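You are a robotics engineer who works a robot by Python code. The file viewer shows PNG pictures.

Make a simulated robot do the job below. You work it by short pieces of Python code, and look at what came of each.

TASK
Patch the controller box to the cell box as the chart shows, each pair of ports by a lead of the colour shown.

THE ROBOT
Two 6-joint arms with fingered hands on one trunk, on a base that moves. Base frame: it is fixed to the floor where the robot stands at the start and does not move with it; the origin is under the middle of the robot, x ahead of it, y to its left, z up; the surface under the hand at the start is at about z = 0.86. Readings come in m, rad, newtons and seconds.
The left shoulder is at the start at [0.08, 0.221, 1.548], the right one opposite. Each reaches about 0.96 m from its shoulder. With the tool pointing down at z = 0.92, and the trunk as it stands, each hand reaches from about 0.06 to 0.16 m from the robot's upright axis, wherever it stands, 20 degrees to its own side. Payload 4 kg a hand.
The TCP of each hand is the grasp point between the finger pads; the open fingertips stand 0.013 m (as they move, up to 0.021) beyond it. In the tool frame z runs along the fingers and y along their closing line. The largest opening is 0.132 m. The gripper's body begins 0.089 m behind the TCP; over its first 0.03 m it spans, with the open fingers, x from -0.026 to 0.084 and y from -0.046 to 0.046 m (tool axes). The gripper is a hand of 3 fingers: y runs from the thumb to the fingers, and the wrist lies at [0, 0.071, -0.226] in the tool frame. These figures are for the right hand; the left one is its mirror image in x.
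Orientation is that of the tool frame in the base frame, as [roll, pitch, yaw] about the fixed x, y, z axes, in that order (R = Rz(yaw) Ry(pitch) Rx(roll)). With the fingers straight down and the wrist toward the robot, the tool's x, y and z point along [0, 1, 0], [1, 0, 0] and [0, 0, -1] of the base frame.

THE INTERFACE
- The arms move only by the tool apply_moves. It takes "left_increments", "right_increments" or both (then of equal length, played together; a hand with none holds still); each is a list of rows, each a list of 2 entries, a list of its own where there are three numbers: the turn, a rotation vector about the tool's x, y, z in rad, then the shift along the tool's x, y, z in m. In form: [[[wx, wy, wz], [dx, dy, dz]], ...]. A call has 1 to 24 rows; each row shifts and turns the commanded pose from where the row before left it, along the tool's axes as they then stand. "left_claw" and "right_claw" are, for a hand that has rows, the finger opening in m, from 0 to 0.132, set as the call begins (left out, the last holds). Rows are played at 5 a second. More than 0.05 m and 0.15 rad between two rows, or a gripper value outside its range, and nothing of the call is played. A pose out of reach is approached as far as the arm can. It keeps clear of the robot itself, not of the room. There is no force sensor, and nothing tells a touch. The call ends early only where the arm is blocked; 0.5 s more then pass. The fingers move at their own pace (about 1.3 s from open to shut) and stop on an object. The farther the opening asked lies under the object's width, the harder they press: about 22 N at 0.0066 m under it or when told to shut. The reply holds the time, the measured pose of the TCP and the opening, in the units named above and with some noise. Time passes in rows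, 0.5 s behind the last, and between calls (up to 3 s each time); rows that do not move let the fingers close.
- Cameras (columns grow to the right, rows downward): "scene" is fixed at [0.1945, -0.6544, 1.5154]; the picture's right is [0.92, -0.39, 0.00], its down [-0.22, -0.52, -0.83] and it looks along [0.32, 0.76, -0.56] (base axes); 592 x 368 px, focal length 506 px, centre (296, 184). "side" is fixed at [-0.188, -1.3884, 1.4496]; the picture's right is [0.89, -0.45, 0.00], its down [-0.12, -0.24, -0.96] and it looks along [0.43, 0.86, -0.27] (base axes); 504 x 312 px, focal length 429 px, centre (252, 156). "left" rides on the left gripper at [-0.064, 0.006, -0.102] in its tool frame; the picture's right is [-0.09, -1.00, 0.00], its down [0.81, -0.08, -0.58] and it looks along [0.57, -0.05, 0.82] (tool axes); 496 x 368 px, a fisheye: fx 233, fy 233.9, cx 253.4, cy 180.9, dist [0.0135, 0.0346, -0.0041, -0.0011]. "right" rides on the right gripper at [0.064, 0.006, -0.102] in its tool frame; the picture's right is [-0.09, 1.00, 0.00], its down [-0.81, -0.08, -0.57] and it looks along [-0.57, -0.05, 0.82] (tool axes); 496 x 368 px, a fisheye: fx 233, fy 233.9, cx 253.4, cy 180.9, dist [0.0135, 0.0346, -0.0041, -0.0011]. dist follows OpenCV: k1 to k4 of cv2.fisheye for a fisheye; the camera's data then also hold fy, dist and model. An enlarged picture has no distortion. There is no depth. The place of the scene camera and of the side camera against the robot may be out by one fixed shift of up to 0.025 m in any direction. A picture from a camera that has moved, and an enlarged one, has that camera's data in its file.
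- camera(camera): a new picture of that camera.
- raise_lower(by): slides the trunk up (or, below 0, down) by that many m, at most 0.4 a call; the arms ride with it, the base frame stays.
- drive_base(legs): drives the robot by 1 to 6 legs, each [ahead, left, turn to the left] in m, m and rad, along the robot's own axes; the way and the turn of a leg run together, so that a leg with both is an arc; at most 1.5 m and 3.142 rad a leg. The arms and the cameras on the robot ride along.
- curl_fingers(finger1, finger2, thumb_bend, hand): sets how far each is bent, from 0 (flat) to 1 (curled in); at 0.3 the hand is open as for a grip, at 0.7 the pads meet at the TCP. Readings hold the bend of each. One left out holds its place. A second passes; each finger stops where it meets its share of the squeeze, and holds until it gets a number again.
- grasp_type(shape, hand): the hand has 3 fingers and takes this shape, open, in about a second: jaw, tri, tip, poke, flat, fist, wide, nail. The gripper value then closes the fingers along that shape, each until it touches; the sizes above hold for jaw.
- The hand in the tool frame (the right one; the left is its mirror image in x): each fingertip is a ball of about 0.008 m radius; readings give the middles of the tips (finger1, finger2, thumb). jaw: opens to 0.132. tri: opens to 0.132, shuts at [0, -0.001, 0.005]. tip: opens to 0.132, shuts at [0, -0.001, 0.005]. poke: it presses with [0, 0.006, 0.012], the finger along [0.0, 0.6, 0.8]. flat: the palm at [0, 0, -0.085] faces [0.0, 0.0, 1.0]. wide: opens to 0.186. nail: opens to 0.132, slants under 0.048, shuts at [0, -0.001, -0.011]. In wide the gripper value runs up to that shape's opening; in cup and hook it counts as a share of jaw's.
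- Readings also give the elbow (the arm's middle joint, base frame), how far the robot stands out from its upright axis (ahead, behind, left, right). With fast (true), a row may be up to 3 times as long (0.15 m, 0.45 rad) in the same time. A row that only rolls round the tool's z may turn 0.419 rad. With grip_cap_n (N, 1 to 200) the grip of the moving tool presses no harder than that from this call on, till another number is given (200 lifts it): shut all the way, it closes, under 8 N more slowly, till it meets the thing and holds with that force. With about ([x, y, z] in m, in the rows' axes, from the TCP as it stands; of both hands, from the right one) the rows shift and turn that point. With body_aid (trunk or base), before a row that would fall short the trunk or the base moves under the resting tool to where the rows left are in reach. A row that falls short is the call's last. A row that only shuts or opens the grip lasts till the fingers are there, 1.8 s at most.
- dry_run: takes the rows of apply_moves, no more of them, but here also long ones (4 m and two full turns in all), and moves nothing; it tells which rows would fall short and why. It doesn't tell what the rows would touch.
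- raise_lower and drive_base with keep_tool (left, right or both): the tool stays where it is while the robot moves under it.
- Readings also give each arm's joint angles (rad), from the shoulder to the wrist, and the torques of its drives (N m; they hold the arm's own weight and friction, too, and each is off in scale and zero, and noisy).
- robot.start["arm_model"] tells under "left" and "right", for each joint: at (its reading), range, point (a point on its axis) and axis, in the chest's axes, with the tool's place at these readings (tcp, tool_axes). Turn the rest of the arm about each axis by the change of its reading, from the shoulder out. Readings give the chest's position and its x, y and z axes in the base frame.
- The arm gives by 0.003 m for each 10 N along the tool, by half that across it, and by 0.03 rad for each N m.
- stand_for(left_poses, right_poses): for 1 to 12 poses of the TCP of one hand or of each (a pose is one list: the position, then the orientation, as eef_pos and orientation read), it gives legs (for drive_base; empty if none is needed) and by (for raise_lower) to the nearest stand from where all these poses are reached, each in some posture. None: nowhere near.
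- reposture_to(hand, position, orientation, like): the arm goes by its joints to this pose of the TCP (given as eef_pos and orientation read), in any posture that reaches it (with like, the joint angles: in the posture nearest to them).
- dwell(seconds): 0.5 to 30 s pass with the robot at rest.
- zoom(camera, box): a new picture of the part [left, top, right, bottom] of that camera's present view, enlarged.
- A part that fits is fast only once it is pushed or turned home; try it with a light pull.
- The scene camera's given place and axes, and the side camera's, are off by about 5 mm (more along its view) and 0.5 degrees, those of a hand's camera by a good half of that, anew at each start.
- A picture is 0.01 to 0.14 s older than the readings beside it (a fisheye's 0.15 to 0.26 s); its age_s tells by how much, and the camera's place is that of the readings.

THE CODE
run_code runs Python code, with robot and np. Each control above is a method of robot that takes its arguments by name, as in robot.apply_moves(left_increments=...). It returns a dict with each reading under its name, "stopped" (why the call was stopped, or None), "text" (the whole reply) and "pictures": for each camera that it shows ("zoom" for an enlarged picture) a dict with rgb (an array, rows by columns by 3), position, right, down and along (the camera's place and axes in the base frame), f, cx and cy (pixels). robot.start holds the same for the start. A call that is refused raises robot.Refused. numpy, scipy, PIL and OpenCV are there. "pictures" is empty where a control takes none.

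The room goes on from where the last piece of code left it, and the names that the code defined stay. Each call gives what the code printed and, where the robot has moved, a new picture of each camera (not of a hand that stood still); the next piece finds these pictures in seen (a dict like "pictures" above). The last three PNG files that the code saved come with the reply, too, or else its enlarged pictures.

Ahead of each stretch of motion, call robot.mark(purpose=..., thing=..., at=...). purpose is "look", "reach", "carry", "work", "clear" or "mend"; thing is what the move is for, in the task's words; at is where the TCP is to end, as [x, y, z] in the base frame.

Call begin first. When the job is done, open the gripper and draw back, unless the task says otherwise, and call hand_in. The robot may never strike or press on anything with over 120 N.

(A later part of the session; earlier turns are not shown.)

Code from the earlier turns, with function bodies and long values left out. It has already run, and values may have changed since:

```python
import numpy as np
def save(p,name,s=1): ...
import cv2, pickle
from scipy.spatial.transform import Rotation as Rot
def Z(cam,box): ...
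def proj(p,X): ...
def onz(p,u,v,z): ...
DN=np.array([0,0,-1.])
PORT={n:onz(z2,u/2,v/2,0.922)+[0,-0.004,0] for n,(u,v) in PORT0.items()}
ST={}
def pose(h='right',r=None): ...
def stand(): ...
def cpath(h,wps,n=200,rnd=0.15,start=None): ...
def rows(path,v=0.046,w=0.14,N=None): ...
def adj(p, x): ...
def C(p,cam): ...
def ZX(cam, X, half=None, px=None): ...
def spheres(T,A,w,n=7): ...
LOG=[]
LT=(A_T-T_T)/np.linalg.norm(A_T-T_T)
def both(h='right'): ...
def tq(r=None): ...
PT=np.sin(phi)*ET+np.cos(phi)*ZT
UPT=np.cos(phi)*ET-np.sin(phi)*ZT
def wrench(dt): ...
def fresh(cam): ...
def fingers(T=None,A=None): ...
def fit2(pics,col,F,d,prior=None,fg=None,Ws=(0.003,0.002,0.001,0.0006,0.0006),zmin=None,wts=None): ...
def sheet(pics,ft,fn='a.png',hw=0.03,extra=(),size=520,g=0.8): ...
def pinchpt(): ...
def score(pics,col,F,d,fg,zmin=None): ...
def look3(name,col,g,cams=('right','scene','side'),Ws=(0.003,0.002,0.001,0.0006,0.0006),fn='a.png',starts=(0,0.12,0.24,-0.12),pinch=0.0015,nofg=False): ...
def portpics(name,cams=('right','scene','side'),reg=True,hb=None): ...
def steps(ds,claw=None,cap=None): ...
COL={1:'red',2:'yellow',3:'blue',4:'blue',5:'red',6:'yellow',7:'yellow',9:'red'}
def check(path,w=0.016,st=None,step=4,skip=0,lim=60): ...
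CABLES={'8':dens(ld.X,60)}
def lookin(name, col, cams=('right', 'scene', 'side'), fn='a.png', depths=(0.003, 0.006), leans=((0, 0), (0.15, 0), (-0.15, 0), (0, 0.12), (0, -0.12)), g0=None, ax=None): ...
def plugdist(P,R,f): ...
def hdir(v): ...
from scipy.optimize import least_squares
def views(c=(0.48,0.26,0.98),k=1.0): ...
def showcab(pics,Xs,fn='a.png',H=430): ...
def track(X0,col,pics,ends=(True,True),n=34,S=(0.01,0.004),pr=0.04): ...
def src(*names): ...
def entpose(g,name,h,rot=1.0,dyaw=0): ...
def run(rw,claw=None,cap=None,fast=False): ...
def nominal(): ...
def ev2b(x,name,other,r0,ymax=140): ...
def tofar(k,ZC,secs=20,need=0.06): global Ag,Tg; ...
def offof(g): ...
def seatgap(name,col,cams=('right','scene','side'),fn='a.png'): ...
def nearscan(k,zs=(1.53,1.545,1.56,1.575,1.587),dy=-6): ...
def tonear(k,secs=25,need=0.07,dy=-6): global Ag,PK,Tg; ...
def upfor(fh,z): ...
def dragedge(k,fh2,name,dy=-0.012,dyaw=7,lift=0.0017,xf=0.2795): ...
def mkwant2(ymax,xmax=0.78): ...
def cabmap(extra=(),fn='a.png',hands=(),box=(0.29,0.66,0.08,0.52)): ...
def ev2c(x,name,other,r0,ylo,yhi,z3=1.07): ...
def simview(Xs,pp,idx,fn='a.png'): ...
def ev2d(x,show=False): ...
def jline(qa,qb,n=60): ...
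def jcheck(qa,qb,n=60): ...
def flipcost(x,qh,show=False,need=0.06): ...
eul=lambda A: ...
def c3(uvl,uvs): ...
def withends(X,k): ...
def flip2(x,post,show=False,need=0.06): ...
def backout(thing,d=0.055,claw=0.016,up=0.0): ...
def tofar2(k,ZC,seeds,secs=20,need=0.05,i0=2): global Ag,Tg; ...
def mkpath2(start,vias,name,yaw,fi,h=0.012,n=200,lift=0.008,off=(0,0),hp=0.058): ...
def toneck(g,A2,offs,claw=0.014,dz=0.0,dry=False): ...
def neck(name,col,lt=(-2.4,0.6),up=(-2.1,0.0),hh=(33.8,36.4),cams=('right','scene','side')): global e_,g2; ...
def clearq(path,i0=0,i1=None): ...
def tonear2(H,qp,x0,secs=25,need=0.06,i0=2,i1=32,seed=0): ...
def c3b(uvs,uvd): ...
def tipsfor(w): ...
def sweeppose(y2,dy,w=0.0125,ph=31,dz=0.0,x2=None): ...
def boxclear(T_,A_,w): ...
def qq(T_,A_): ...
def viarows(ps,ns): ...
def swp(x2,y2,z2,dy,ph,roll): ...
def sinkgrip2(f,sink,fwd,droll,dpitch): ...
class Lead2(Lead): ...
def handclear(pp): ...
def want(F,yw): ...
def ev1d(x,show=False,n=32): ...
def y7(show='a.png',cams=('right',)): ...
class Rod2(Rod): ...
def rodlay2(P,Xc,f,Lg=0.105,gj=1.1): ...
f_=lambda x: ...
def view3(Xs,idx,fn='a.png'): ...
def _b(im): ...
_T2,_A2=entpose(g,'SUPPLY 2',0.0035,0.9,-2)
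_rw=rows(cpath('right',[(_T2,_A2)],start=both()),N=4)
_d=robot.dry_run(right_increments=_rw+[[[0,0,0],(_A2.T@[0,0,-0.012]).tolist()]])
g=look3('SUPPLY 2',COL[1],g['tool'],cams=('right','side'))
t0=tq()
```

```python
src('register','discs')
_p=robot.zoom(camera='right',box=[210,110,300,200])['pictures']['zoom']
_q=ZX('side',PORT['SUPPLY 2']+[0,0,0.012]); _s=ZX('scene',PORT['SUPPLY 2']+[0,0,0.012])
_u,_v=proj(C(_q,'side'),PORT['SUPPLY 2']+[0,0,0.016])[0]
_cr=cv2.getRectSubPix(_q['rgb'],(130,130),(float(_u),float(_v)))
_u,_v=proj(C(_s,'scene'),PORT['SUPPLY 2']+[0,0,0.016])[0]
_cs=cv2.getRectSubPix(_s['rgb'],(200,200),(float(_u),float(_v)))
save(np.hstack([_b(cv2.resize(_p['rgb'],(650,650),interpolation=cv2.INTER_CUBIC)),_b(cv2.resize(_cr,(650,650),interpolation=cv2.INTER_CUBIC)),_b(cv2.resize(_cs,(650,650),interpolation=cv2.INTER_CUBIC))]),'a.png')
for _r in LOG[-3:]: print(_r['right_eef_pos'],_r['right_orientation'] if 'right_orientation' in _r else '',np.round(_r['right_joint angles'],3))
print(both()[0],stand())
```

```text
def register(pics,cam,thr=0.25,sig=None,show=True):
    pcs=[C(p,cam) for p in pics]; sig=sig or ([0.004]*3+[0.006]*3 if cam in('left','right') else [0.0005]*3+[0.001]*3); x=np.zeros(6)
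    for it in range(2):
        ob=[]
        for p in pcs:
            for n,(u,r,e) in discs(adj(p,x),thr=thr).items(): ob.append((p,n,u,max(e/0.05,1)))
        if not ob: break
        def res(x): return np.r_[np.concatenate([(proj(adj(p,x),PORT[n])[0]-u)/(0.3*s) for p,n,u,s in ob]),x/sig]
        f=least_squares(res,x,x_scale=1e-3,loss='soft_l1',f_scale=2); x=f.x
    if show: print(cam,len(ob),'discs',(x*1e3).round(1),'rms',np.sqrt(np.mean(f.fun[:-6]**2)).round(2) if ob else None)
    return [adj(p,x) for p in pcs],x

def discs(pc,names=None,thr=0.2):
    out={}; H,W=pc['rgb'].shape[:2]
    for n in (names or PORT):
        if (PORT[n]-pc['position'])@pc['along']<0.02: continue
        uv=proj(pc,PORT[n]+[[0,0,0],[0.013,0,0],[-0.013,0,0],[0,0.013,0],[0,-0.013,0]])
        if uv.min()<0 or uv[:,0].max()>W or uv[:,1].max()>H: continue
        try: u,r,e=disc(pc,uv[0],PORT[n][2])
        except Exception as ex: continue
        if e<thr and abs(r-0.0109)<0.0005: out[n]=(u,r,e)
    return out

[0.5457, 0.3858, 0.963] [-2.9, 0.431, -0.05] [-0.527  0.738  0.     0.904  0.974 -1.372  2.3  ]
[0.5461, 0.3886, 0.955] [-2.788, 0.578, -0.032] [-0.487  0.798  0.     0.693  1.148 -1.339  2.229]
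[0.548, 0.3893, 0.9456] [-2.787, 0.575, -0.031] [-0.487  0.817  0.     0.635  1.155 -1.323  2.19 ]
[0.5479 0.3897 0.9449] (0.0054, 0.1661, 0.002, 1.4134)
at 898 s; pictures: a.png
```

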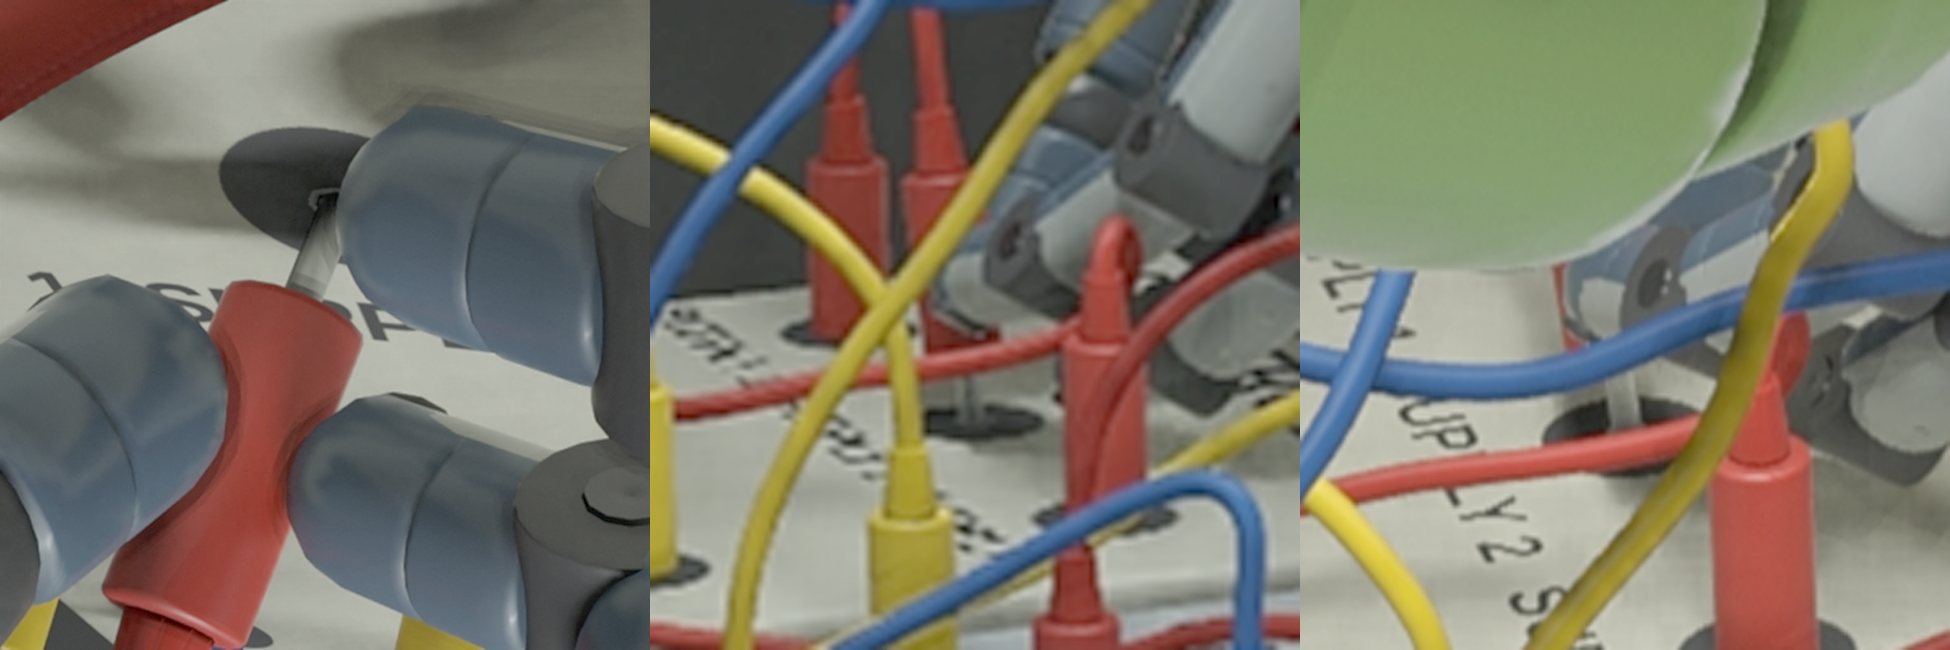

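```python
from scipy.ndimage import map_coordinates as _mc
def regpart(pcs,x0,names,sig=[0.003]*3+[0.005]*3,Ws=(0.003,0.0015,0.0008,0.0005),fn=None):
    x=np.array(x0,float); an=np.linspace(0,2*np.pi,60,endpoint=False); U_=np.c_[np.cos(an),np.sin(an),0*an]
    for W in Ws:
        ob=[]
        for p in pcs:
            q=adj(p,x); im=p['rgb'].astype(float); G=im.mean(2); CHr=(im.max(2)-im.min(2))/(G+8); H,Wd=G.shape
            for n in names:
                for u in U_:
                    rs=0.0109+np.linspace(-W-0.0008,W+0.0008,41); uv=proj(q,PORT[n]+rs[:,None]*u)
                    if uv.min()<2 or uv[:,0].max()>Wd-3 or uv[:,1].max()>H-3: continue
                    g_=np.log(_mc(G,uv.T[::-1],order=1)+4); c_=_mc(CHr,uv.T[::-1],order=1); bl=_mc(im[...,2]-im[...,0],uv.T[::-1],order=1)/(np.exp(g_))
                    k=max(2,int(0.0005/(rs[1]-rs[0]))); dg=np.array([g_[i+1:i+1+k].mean()-g_[i-k:i].mean() if k<=i<41-k else 0 for i in range(41)]); i=dg.argmax()
                    if dg[i]<0.45 or c_[max(0,i-k):i+k+1].max()>0.3 or bl[max(0,i-k):i+k+1].max()>0.15: continue
                    gr=np.maximum(np.gradient(np.exp(g_)),0)[max(0,i-k):i+k+1]; ii=(np.arange(41)[max(0,i-k):i+k+1]*gr**2).sum()/(gr**2).sum()
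                    ob.append((p,n,np.array([np.interp(ii,np.arange(41),uv[:,0]),np.interp(ii,np.arange(41),uv[:,1])])))
        def res(x):
            o=[]; cache={}
            for p,n,uv in ob:
                if id(p) not in cache: cache[id(p)]=adj(p,x)
                o.append((np.linalg.norm((onz(cache[id(p)],uv,PORT[n][2])-PORT[n]).ravel()[:2])-0.0109)/0.00015)
            return np.r_[o,(x-x0)/sig*2]
        f_=least_squares(res,x,x_scale=1e-3,loss='cauchy'); x=f_.x
    print('pts',{n:sum(o[1]==n for o in ob) for n in names},'x',(x*1e3).round(1),'inl',(np.abs(f_.fun[:-6])<1.5).sum(),len(ob))
    if fn:
        ims=[]
        for p in pcs:
            im=_b(p['rgb']).copy(); q=adj(p,x)
            for n in names:
                for uv in proj(q,PORT[n]+0.0109*U_): cv2.circle(im,tuple(np.round(uv).astype(int).tolist()),1,(255,255,0),-1)
            for p2,n,uv in ob:
                if p2 is p: cv2.circle(im,tuple(np.round(uv).astype(int).tolist()),1,(0,255,0),-1)
            ims.append(cv2.resize(im,(600,600)))
        save(np.hstack(ims),fn)
    return x
def handpics(name,names=('SUPPLY 1','SUPPLY 3'),x0=np.array([2.5,-0.8,0.7,0.3,0.3,2.6])*1e-3,fn=None):
    p=fresh('right'); u,v=proj(p,PORT[name]+[0,0,0.02])[0]; zs=[C(Z('right',[u-60,v-60,u+60,v+60]),'right')]
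    for n in names:
        u,v=proj(p,PORT[n])[0]; zs.append(C(Z('right',[u-40,v-40,u+40,v+40]),'right'))
    x=regpart(zs,x0,(name,)+tuple(names),fn=fn); return adj(zs[0],x),x
h1,_x=handpics('SUPPLY 2',fn='a.png')
```

```text
Traceback (most recent call last):
  File "code644", line 41, in <module>
    h1,_x=handpics('SUPPLY 2',fn='a.png')
          ~~~~~~~~^^^^^^^^^^^^^^^^^^^^^^^
  File "code644", line 40, in handpics
    x=regpart(zs,x0,(name,)+tuple(names),fn=fn); return adj(zs[0],x),x
  File "code644", line 23, in regpart
    f_=least_squares(res,x,x_scale=1e-3,loss='cauchy'); x=f_.x
  File "code644", line 21, in res
    o.append((np.linalg.norm((onz(cache[id(p)],uv,PORT[n][2])-PORT[n]).ravel()[:2])-0.0109)/0.00015)
                              ~~~^^^^^^^^^^^^^^^^^^^^^^^^^^^^
TypeError: onz() missing 1 required positional argument: 'z'
at 898 s; pictures: 3921_zoom.png, 3922_zoom.png, 3923_zoom.png
```

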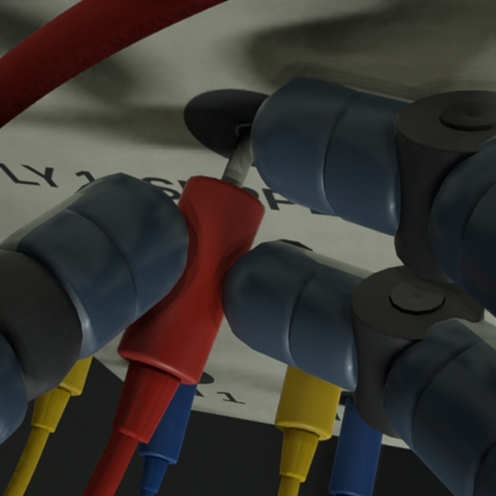

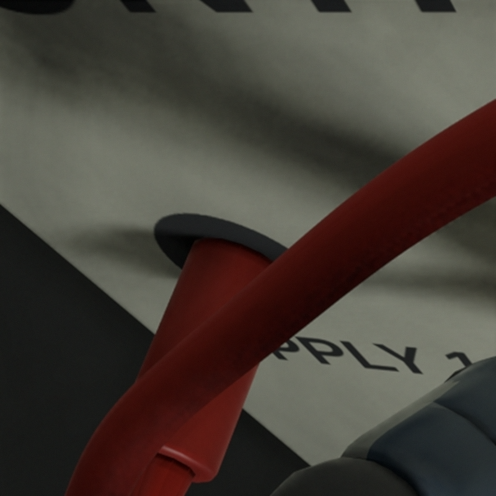

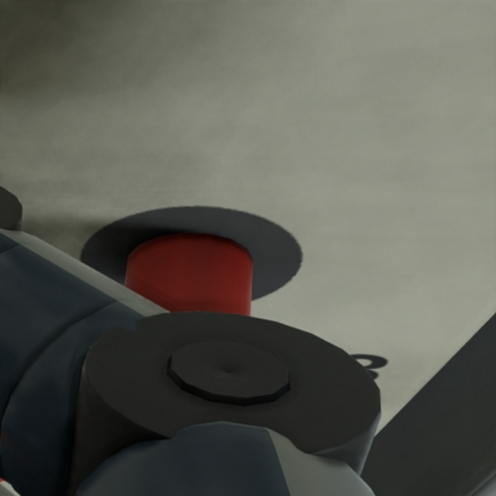

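```python
_onz=onz
import inspect
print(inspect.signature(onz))
def _onz2(p,uv,z): return np.asarray(_onz(p,uv[0],uv[1],z))
import types as _ty
regpart=_ty.FunctionType(regpart.__code__,{**globals(),'onz':_onz2},'regpart',regpart.__defaults__)
h1,_x=handpics('SUPPLY 2',fn='a.png')
```

```text
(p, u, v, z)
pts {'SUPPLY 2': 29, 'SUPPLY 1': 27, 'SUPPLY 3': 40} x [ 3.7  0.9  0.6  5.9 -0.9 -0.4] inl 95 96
at 898 s; pictures: a.png
```

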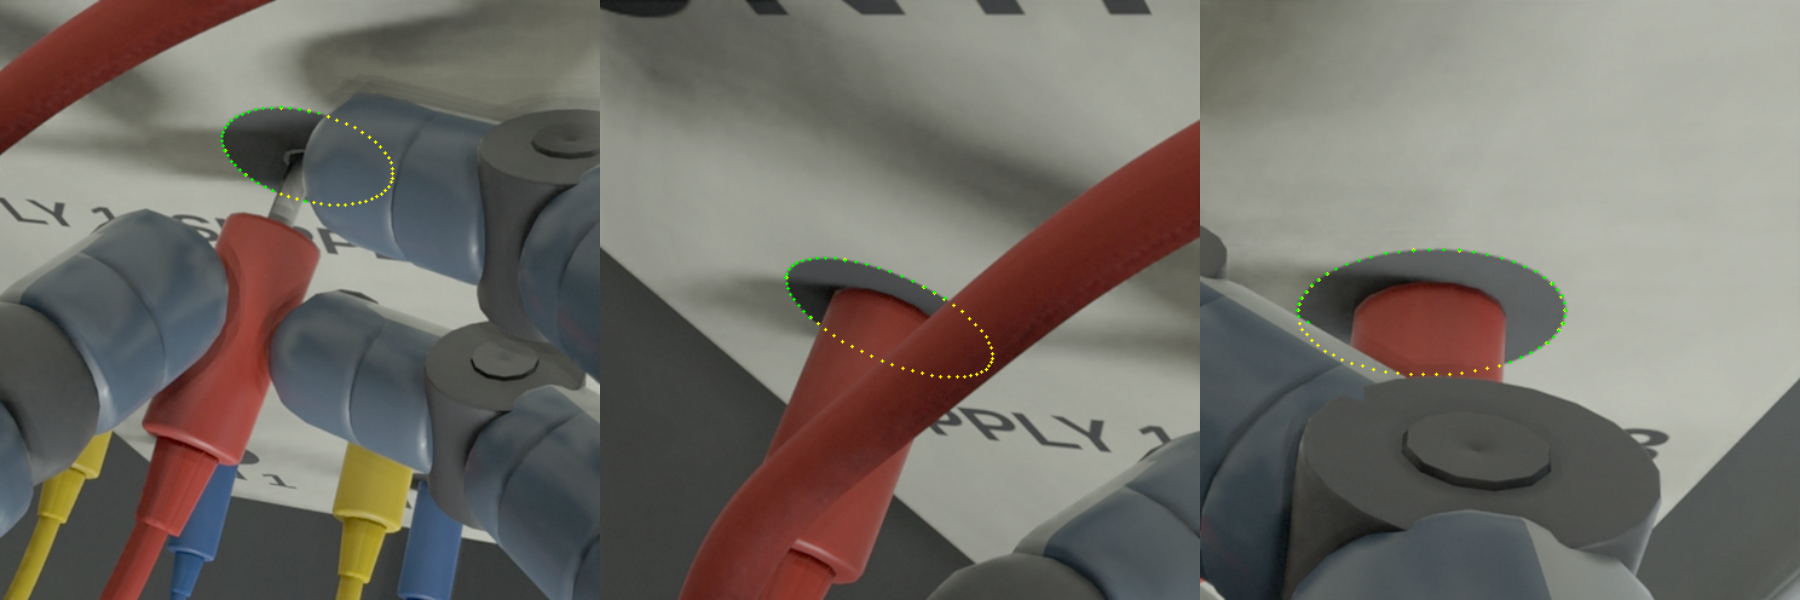

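```python
portpics_old=portpics
def portpics(name,cams=('right','scene','side'),reg=True,hb=None):
    if name!='SUPPLY 2' or 'right' not in cams: return portpics_old(name,cams)
    h,_=handpics(name); return [h]+[C(ZX(c,PORT[name]+[0,0,0.012]),c) for c in cams if c!='right']
g1=lookin('SUPPLY 2',COL[1],cams=('right','side'),fn='a.png')
_g=look3('SUPPLY 2',COL[1],g1,cams=('right','side'),pinch=None,starts=(0,),fn='b.png',Ws=(0.0015,0.001,0.0006,0.0006))
print('LT',hdir(LT).round(2),'UPT',hdir(UPT).round(2))
```

```text
pts {'SUPPLY 2': 29, 'SUPPLY 1': 27, 'SUPPLY 3': 40} x [ 3.7  1.   0.6  6.  -0.9 -0.5] inl 95 96
SUPPLY 2 gap 10.7 lean [ 2.8 -8.4] [(21, 35), (18, 36)] score 47 pinch over face 11.1 off [0.6 6.4] tips [[-0.6, 10.8, -2.1], [1.1, -11.8, 1.5]] [0.66, 0.69, 0.7]
pts {'SUPPLY 2': 29, 'SUPPLY 1': 27, 'SUPPLY 3': 40} x [ 3.8  0.9  0.6  5.8 -1.  -0.4] inl 95 96
scores [np.float32(46.0)]
SUPPLY 2 tip-port [-0.31 -0.08 -2.73] lean deg [ 2.5 -8.2] [(21, 35), (17, 36)] sd [0.08 0.05 0.05] | in hand [13.14  0.71 -3.11] [ 9.2 19.1] pinch over face 11.2 off [0.6 6.5] hand-read [-1.8 -2.7 -1.5]
LT [-0.57 -0.82  0.  ] UPT [ 0.83 -0.56  0.  ]
at 898 s; pictures: a.png, b.png
```

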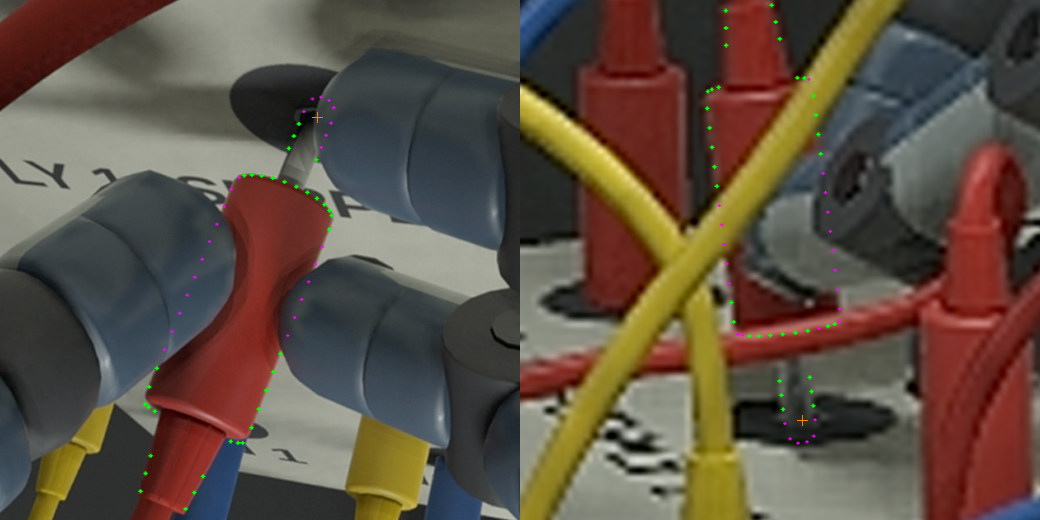

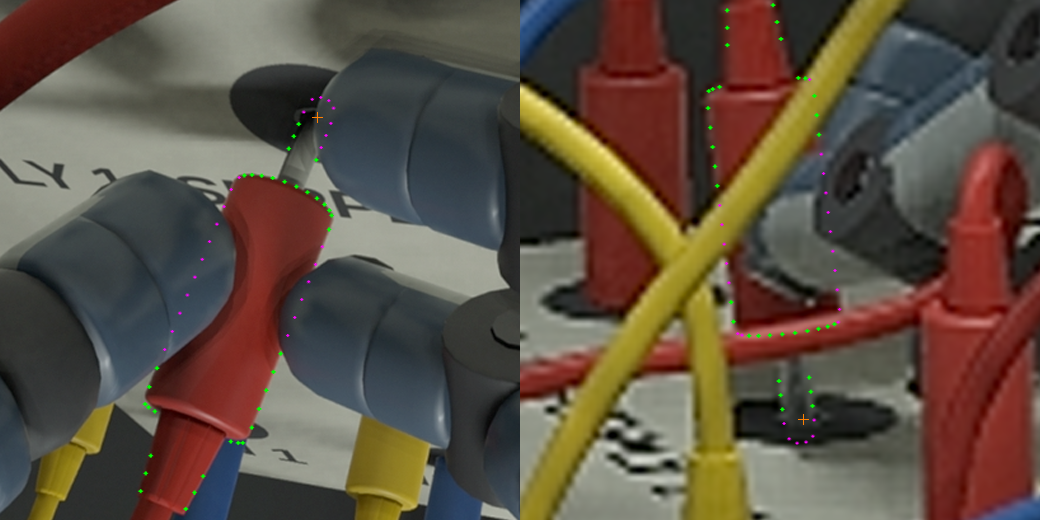

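```python
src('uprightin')
T_,A_=both(); _tips=T_+np.array(ST['right_fingertips'])@A_.T; print('tips',_tips.round(4),'tool y',A_[:,1].round(2),'PT',(A_@PT).round(2))
_m=T_+A_@pinchpt()[0]
_ax=np.cross(A_@PT,DN); print('to nominal',np.degrees(_ax).round(1))
_L=hdir(LT); _R=Rot.from_rotvec(_L*np.sign(_ax@_L)*np.radians(3)).as_matrix()
_sh=np.array([1.0,-3.3,-0.4])*1e-3
_T2=_m+_sh+_R@(T_-_m); _A2=_R@A_
print('tips after',(_T2+np.array(ST['right_fingertips'])@_A2.T).round(4)); print(check([(T_,A_),(_T2,_A2)],w=0.012,step=1,skip=1,lim=45))
```

```text
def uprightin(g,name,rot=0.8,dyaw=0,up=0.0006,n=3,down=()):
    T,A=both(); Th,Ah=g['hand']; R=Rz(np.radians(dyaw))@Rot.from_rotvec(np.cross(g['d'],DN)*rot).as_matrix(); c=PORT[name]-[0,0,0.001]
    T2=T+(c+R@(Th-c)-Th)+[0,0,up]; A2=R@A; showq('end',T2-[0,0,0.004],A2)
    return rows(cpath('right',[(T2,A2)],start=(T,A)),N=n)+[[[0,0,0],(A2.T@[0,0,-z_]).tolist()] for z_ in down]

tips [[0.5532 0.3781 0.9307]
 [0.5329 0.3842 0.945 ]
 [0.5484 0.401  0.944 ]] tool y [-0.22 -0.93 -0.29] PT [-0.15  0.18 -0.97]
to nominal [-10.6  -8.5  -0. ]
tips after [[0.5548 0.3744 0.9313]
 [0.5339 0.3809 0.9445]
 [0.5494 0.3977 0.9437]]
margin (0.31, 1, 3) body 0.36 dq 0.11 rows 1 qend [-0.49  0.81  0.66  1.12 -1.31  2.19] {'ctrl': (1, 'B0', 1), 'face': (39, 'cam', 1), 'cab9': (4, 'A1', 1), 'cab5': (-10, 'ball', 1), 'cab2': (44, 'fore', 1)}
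at 898 s; pictures: none, as the robot has not moved
```

```python
robot.mark(purpose='mend',thing='red plug leaning in SUPPLY 2',at=(T_+_sh).tolist())
_R=Rot.from_rotvec(_L*np.sign(_ax@_L)*np.radians(4)).as_matrix(); _T2=_m+_sh+_R@(T_-_m); _A2=_R@A_
t0=tq(); run(rows(cpath('right',[(_T2,_A2)],start=(T_,A_)),N=3)); print('force',wrench(tq()-t0).round(1),ST['right_eef_pos'],_T2.round(4))
g1=lookin('SUPPLY 2',COL[1],cams=('right','side'),fn='a.png')
```

```text
force [ 0.3  0.3 -1.1] [0.5466, 0.3859, 0.9461] [0.5488 0.3865 0.945 ]
pts {'SUPPLY 2': 36, 'SUPPLY 1': 29, 'SUPPLY 3': 35} x [ 2.5 -0.1  1.6  8.5 -0.8  1.7] inl 100 100
SUPPLY 2 gap 10.8 lean [ 3.6 -7.6] [(20, 34), (19, 41)] score 53 pinch over face 11.5 off [1.6 9.1] tips [[-2.6, 8.4, -1.5], [0.4, -12.2, 1.2]] [0.66, 0.71, 0.69]
at 900 s; pictures: scene, right, side, a.png
```

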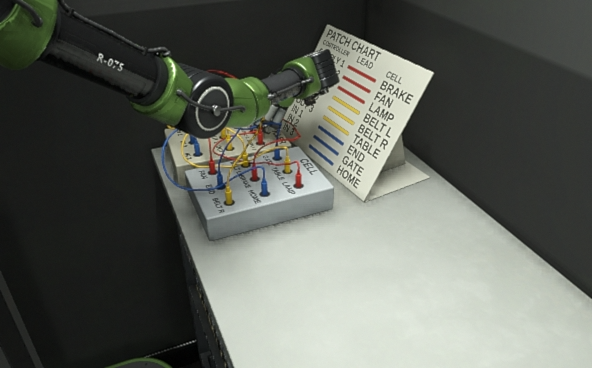

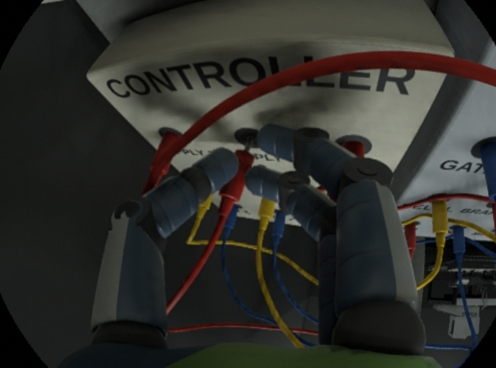

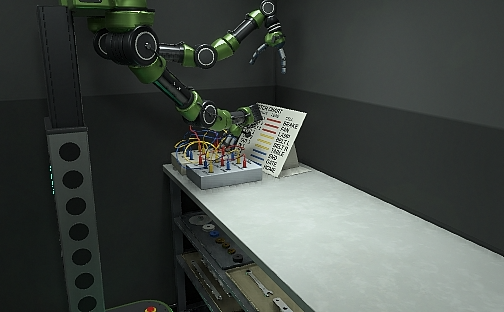

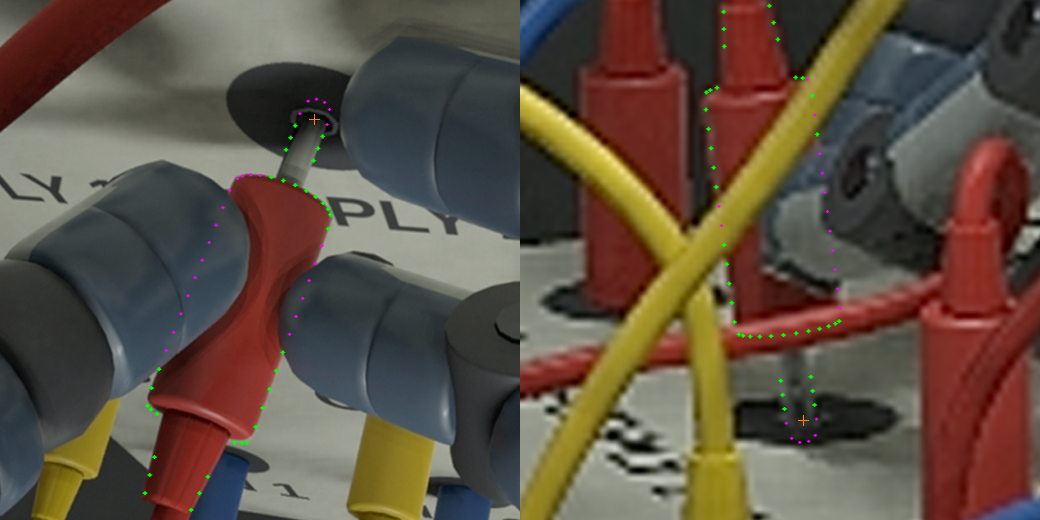

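```python
_offs=[(14,0,7,0.1),(21,0,4.5,0.35),(29,-0.2,2.2,0.7),(35.8,-0.3,-0.8,1)]
_ps=toneck(g1,nominal(),_offs,dz=0.0005,dry=True)
Th,Ah=g1['hand']; T_,A_=both()
for _t,_a in _ps:
    _P,_R,_N=spheres(_t+(Th-T_),_a@A_.T@Ah,0.016,3); _c=plugdist(_P,_R,g1)
    _pp=PORT['SUPPLY 3']+np.outer(np.linspace(0,0.04,15),[0,0,1]); _c3=(np.linalg.norm(_P[:,None]-_pp[None],axis=2)-np.where(np.linspace(0,0.04,15)<0.029,0.006,0.0035)[None]).min(1)-_R
    print(_t.round(4),{n:round(float(_c[_N==n].min())*1e3,1) for n in ('A0','B0','T0','A1','T1')},'S3',round(_c3.min()*1e3,1))
```

```text
shift [-7.6 12.  25.8] margin (0.35, 0, 3) body 0.34 dq 0.08 rows 2 qend [-0.56  0.76  0.92  0.88 -1.36  2.39] {'ctrl': (2, 'B0', 0), 'cab9': (2, 'A1', 0), 'cab5': (-12, 'ball', 0)}
[0.5472 0.3856 0.9457] {'A0': 8.7, 'B0': 14.5, 'T0': 1.5, 'A1': 29.4, 'T1': 12.4} S3 -0.0
[0.5472 0.3856 0.9462] {'A0': 8.8, 'B0': 14.4, 'T0': 1.5, 'A1': 29.5, 'T1': 12.4} S3 0.1
[0.5474 0.3899 0.9479] {'A0': 4.7, 'B0': 11.3, 'T0': 3.8, 'A1': 25.3, 'T1': 14.7} S3 3.8
[0.5449 0.3923 0.9557] {'A0': 4.0, 'B0': 9.3, 'T0': 3.1, 'A1': 23.8, 'T1': 15.7} S3 9.6
[0.5426 0.3948 0.9644] {'A0': 3.4, 'B0': 8.1, 'T0': 3.5, 'A1': 23.3, 'T1': 16.6} S3 19.2
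[0.5397 0.3976 0.9715] {'A0': 4.7, 'B0': 6.0, 'T0': 5.9, 'A1': 23.7, 'T1': 16.3} S3 23.5
at 900 s; pictures: none, as the robot has not moved
```

```python
robot.mark(purpose='reach',thing='neck of the red plug in SUPPLY 2',at=_ps[-1][0].tolist())
toneck(g1,nominal(),_offs,dz=0.0005,claw=0.0145)
g2=lookin('SUPPLY 2',COL[1],cams=('right','side'),fn='a.png')
```

```text
shift [-7.6 12.  25.8] margin (0.35, 0, 3) body 0.34 dq 0.08 rows 2 qend [-0.56  0.76  0.92  0.88 -1.36  2.39] {'ctrl': (2, 'B0', 0), 'cab9': (2, 'A1', 0), 'cab5': (-12, 'ball', 0)}
pts {'SUPPLY 2': 60, 'SUPPLY 1': 27, 'SUPPLY 3': 47} x [ 3.4  0.7  0.4 15.   0.5 -1.4] inl 134 134
SUPPLY 2 gap 12.3 lean [  7.9 -18.6] [(2, 4), (16, 19)] score 12 pinch over face 32.6 off [4.6 7.8] tips [[0.2, 16.6, 1.4], [-0.8, -16.6, -0.4]] [0.66, 0.65, 0.65]
at 902 s; pictures: scene, right, side, a.png
```

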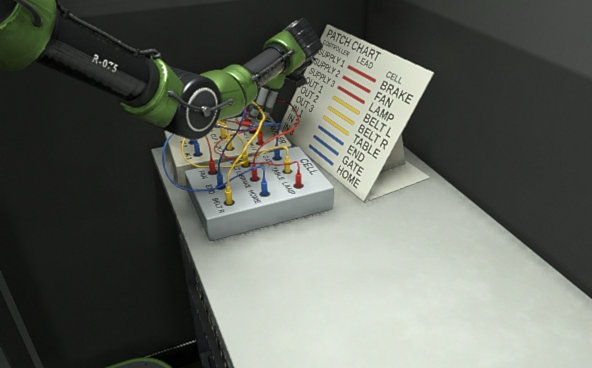

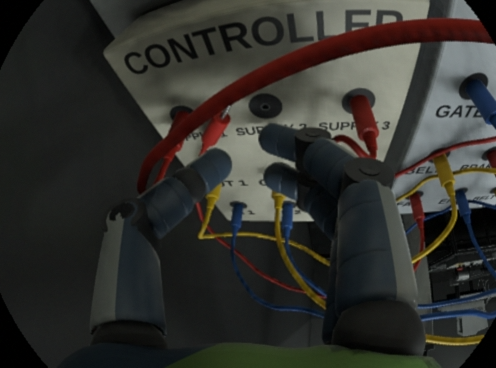

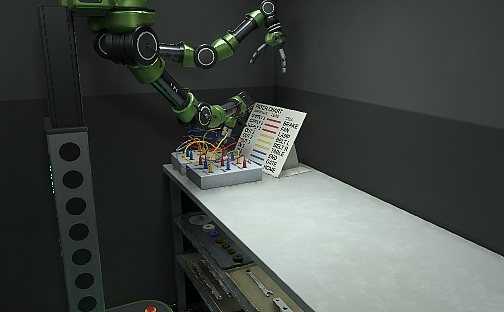

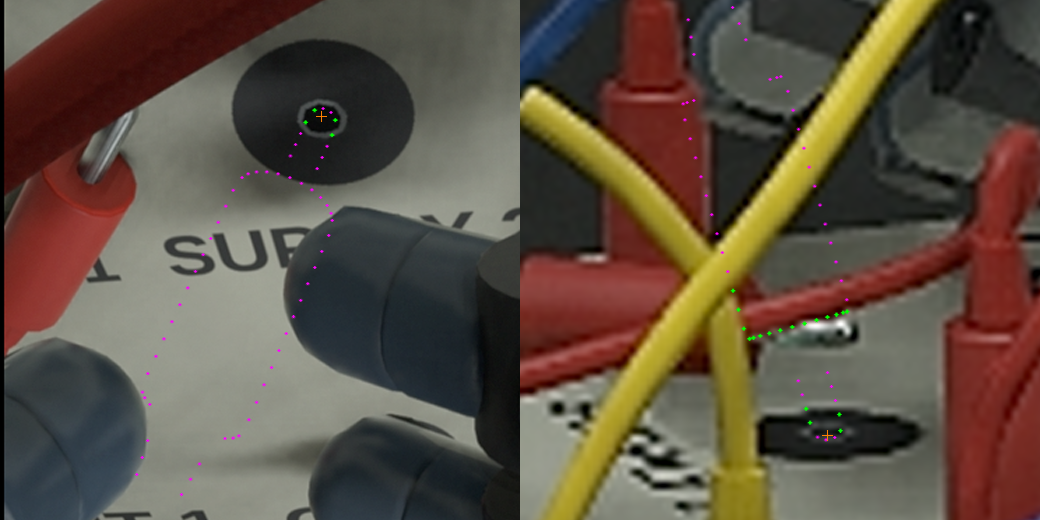

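```python
_p=robot.zoom(camera='right',box=[120,70,330,330])['pictures']['zoom']
_q=robot.zoom(camera='side',box=[165,125,249,177])['pictures']['zoom']
_s=robot.zoom(camera='scene',box=[160,75,310,170])['pictures']['zoom']
_l=robot.camera(camera='left')['pictures']['left']
_u,_v=proj(_l,np.array([0.47,0.42,0.95]))[0] if 'dist' not in _l else proj(_l,np.array([0.47,0.42,0.95]))[0]
_l=robot.zoom(camera='left',box=[_u-60,_v-50,_u+60,_v+50])['pictures']['zoom']
save(np.hstack([_b(cv2.resize(_p['rgb'],None,fx=1.8,fy=1.8,interpolation=cv2.INTER_CUBIC))]),'a.png')
save(_b(cv2.resize(_q['rgb'],None,fx=2.6,fy=2.6,interpolation=cv2.INTER_CUBIC)),'b.png')
save(np.hstack([_b(cv2.resize(_s['rgb'],(1100,700),interpolation=cv2.INTER_CUBIC)),_b(cv2.resize(_l['rgb'],(840,700),interpolation=cv2.INTER_CUBIC))]),'c.png')
```

```text
at 902 s; pictures: a.png, b.png, c.png
```

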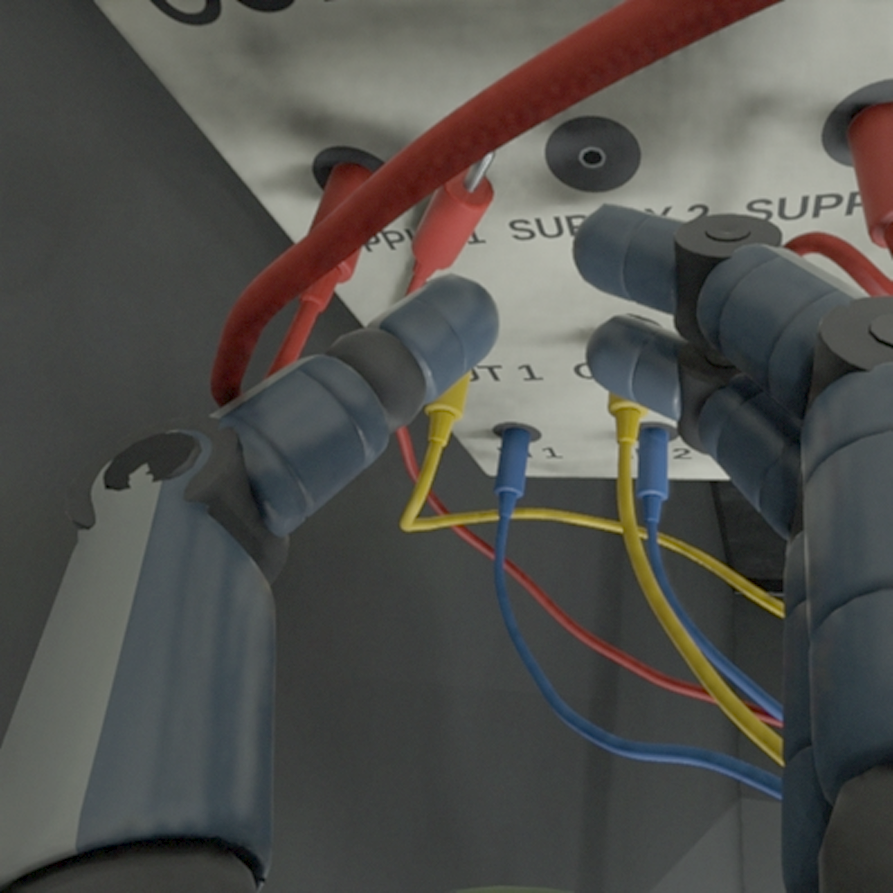

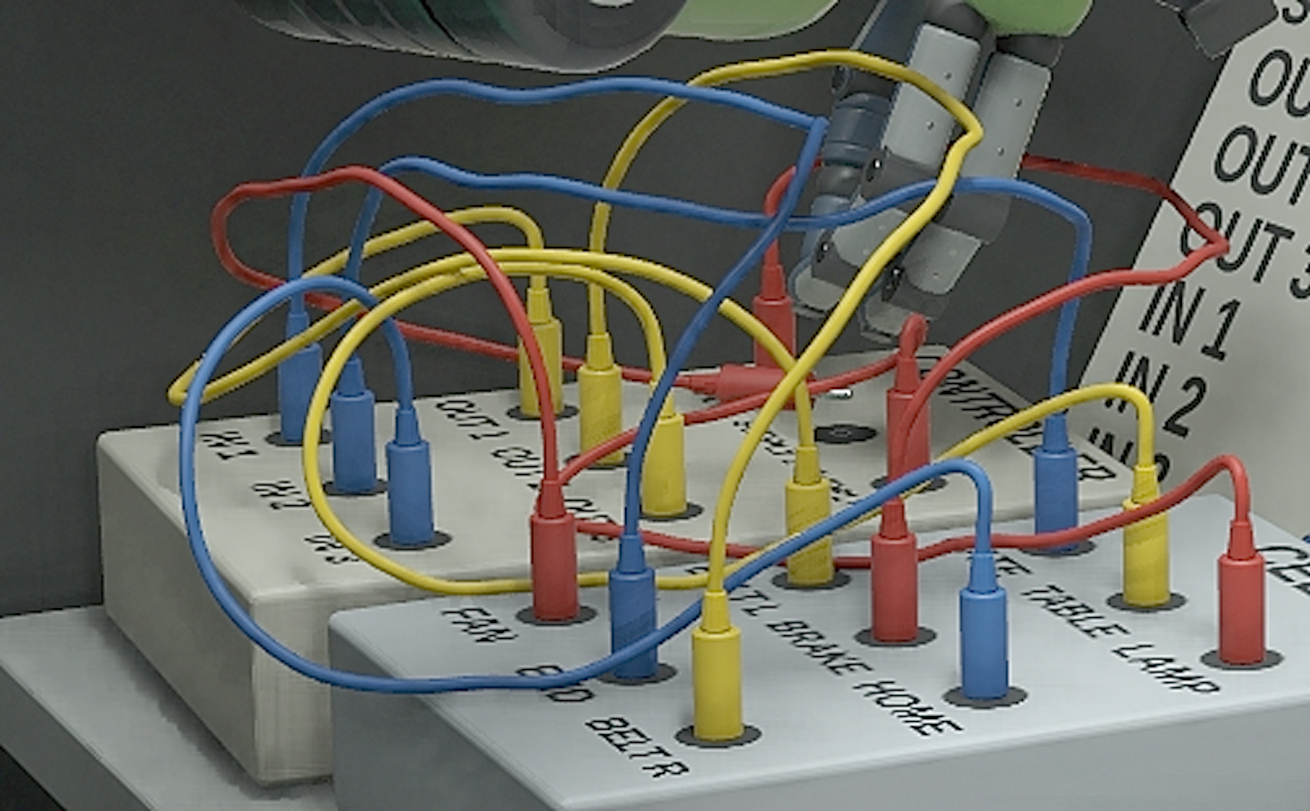

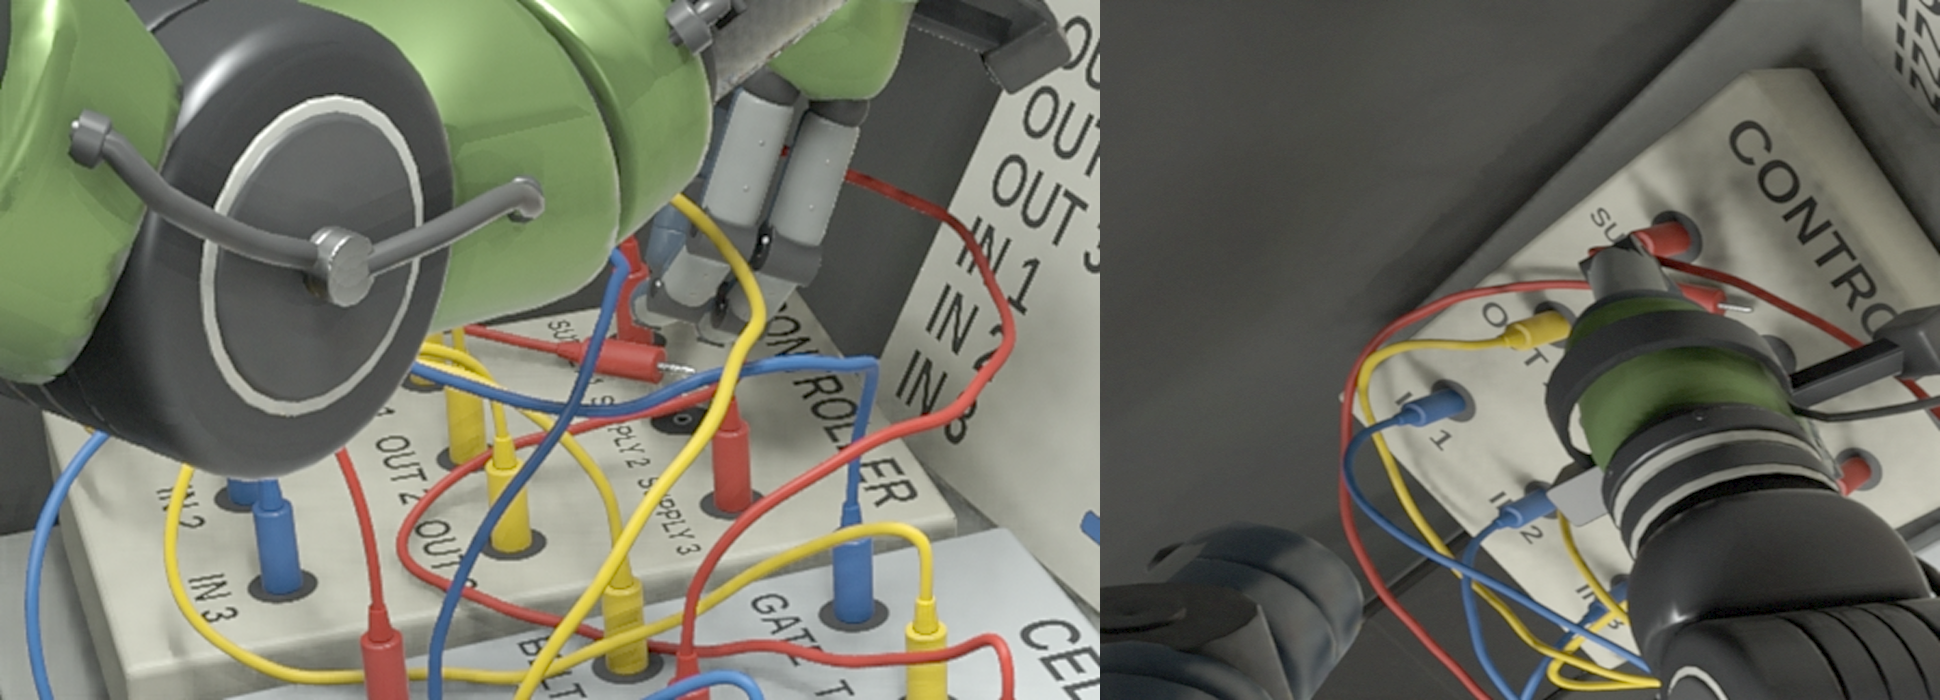

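```python
_ps=portpics('SUPPLY 2',('right','scene','side'))
_h=_ps[0]
# a hand picture centred on the lying plug, with the same registration
_hh,_x=handpics('SUPPLY 2'); _pf=fresh('right'); _u,_v=proj(_pf,np.array([0.515,0.43,0.927]))[0]
_h2=adj(C(Z('right',[_u-45,_v-45,_u+45,_v+45]),'right'),_x)
_sc=C(ZX('scene',np.array([0.515,0.43,0.927])),'scene'); _sd=C(ZX('side',np.array([0.515,0.43,0.927])),'side')
best_=None
for _F in ([0.525,0.425,0.9262],[0.53,0.42,0.9262],[0.52,0.42,0.9262],[0.525,0.415,0.9262]):
  for _y in (-30,-45,-60):
    _d=np.array([np.cos(np.radians(_y)),np.sin(np.radians(_y)),0])
    _ft=fit2([_h2,_sc,_sd],COL[1],np.array(_F),_d,lambda F,d:[(F[2]-0.9265)/0.003,d[2]/0.1],fingers(*both()),(0.006,0.004,0.002,0.001,0.0006,0.0006))
    _ft['score']=score([_h2,_sc,_sd],COL[1],_ft['F'],_ft['d'],fingers(*both()),0.92)
    if best_ is None or _ft['score']>best_['score']: best_=_ft
FL=best_; print(FL['F'],FL['d'],'yaw',np.degrees(np.arctan2(FL['d'][1],FL['d'][0])),FL['inl'],FL['score']); sheet([_h2,_sc,_sd],FL,'a.png',hw=0.04,size=600)
```

```text
pts {'SUPPLY 2': 60, 'SUPPLY 1': 27, 'SUPPLY 3': 47} x [ 3.4  0.7  0.4 14.9  0.5 -1.3] inl 134 134
pts {'SUPPLY 2': 60, 'SUPPLY 1': 27, 'SUPPLY 3': 47} x [ 3.4  0.7  0.4 14.9  0.5 -1.3] inl 134 134
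[0.5369 0.4193 0.9265] [ 0.7251 -0.6886  0.0013] yaw -43.52192237461517 [(32, 38), (28, 49), (28, 47)] 101.224464
at 902 s; pictures: a.png
```

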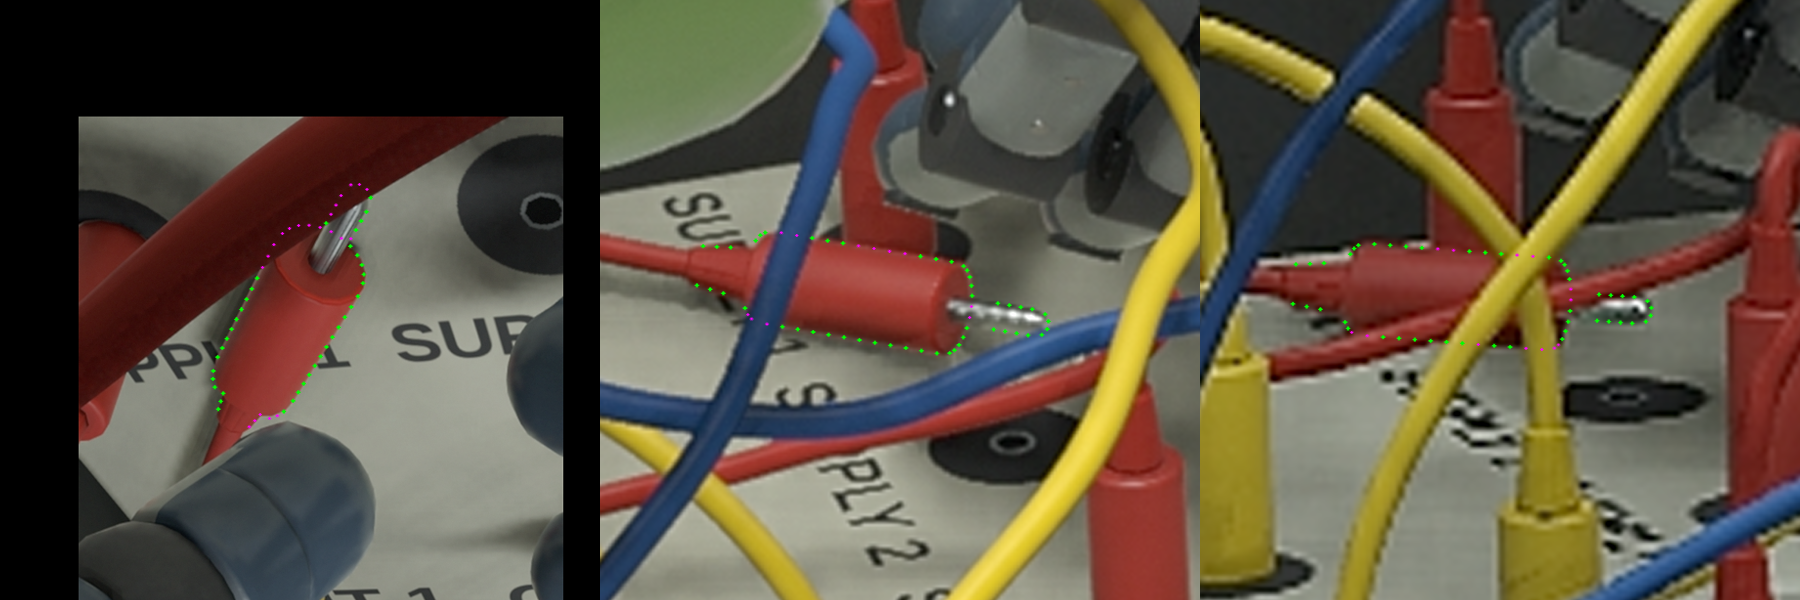

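```python
_pv=views(c=(0.46,0.35,0.98),k=1.0)
_X0=np.array([[0.395,0.252,0.959],[0.39,0.268,1.0],[0.375,0.33,1.025],[0.365,0.40,1.01],[0.38,0.46,0.98],[0.42,0.485,0.955],[0.47,0.475,0.935],FL['F']-0.039*FL['d']])
X1=track(_X0,COL[1],_pv,ends=(True,False),S=(0.02,0.01,0.004))
_X5=track(CABLES['5'],COL[5],_pv); _X9=track(CABLES['9'],COL[9],_pv)
showcab(_pv,[X1,_X5,_X9]); print(X1[::3].round(3)); print(_X5[::3].round(3)); print(CABLES['5'][::3].round(3)); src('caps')
```

```text
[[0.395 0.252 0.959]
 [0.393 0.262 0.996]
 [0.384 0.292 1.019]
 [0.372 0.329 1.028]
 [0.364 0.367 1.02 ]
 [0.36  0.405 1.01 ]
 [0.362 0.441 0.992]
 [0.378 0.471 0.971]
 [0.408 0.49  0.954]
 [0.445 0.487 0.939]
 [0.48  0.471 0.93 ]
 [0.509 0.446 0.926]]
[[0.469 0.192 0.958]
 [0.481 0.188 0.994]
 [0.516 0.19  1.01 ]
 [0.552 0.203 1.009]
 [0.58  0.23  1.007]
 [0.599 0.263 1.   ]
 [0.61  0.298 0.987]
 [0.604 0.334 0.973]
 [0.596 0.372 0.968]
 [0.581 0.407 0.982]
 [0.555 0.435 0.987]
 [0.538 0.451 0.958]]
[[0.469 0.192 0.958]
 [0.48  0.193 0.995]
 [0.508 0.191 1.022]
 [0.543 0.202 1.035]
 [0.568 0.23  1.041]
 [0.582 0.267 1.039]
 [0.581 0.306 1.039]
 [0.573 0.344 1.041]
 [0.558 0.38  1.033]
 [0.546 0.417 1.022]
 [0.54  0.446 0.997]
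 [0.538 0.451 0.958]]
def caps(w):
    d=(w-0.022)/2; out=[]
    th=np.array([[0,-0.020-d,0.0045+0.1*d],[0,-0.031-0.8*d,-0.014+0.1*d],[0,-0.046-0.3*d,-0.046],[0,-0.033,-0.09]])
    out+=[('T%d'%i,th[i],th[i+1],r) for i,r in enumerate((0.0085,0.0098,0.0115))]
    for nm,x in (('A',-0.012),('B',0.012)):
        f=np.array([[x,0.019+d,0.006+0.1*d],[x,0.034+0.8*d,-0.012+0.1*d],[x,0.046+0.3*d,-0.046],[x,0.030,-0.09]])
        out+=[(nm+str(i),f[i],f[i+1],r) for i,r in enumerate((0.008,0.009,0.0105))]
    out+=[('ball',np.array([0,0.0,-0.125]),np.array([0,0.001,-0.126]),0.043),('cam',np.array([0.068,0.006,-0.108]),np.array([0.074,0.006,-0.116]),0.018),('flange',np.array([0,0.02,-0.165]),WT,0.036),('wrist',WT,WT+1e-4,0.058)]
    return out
at 902 s; pictures: a.png
```

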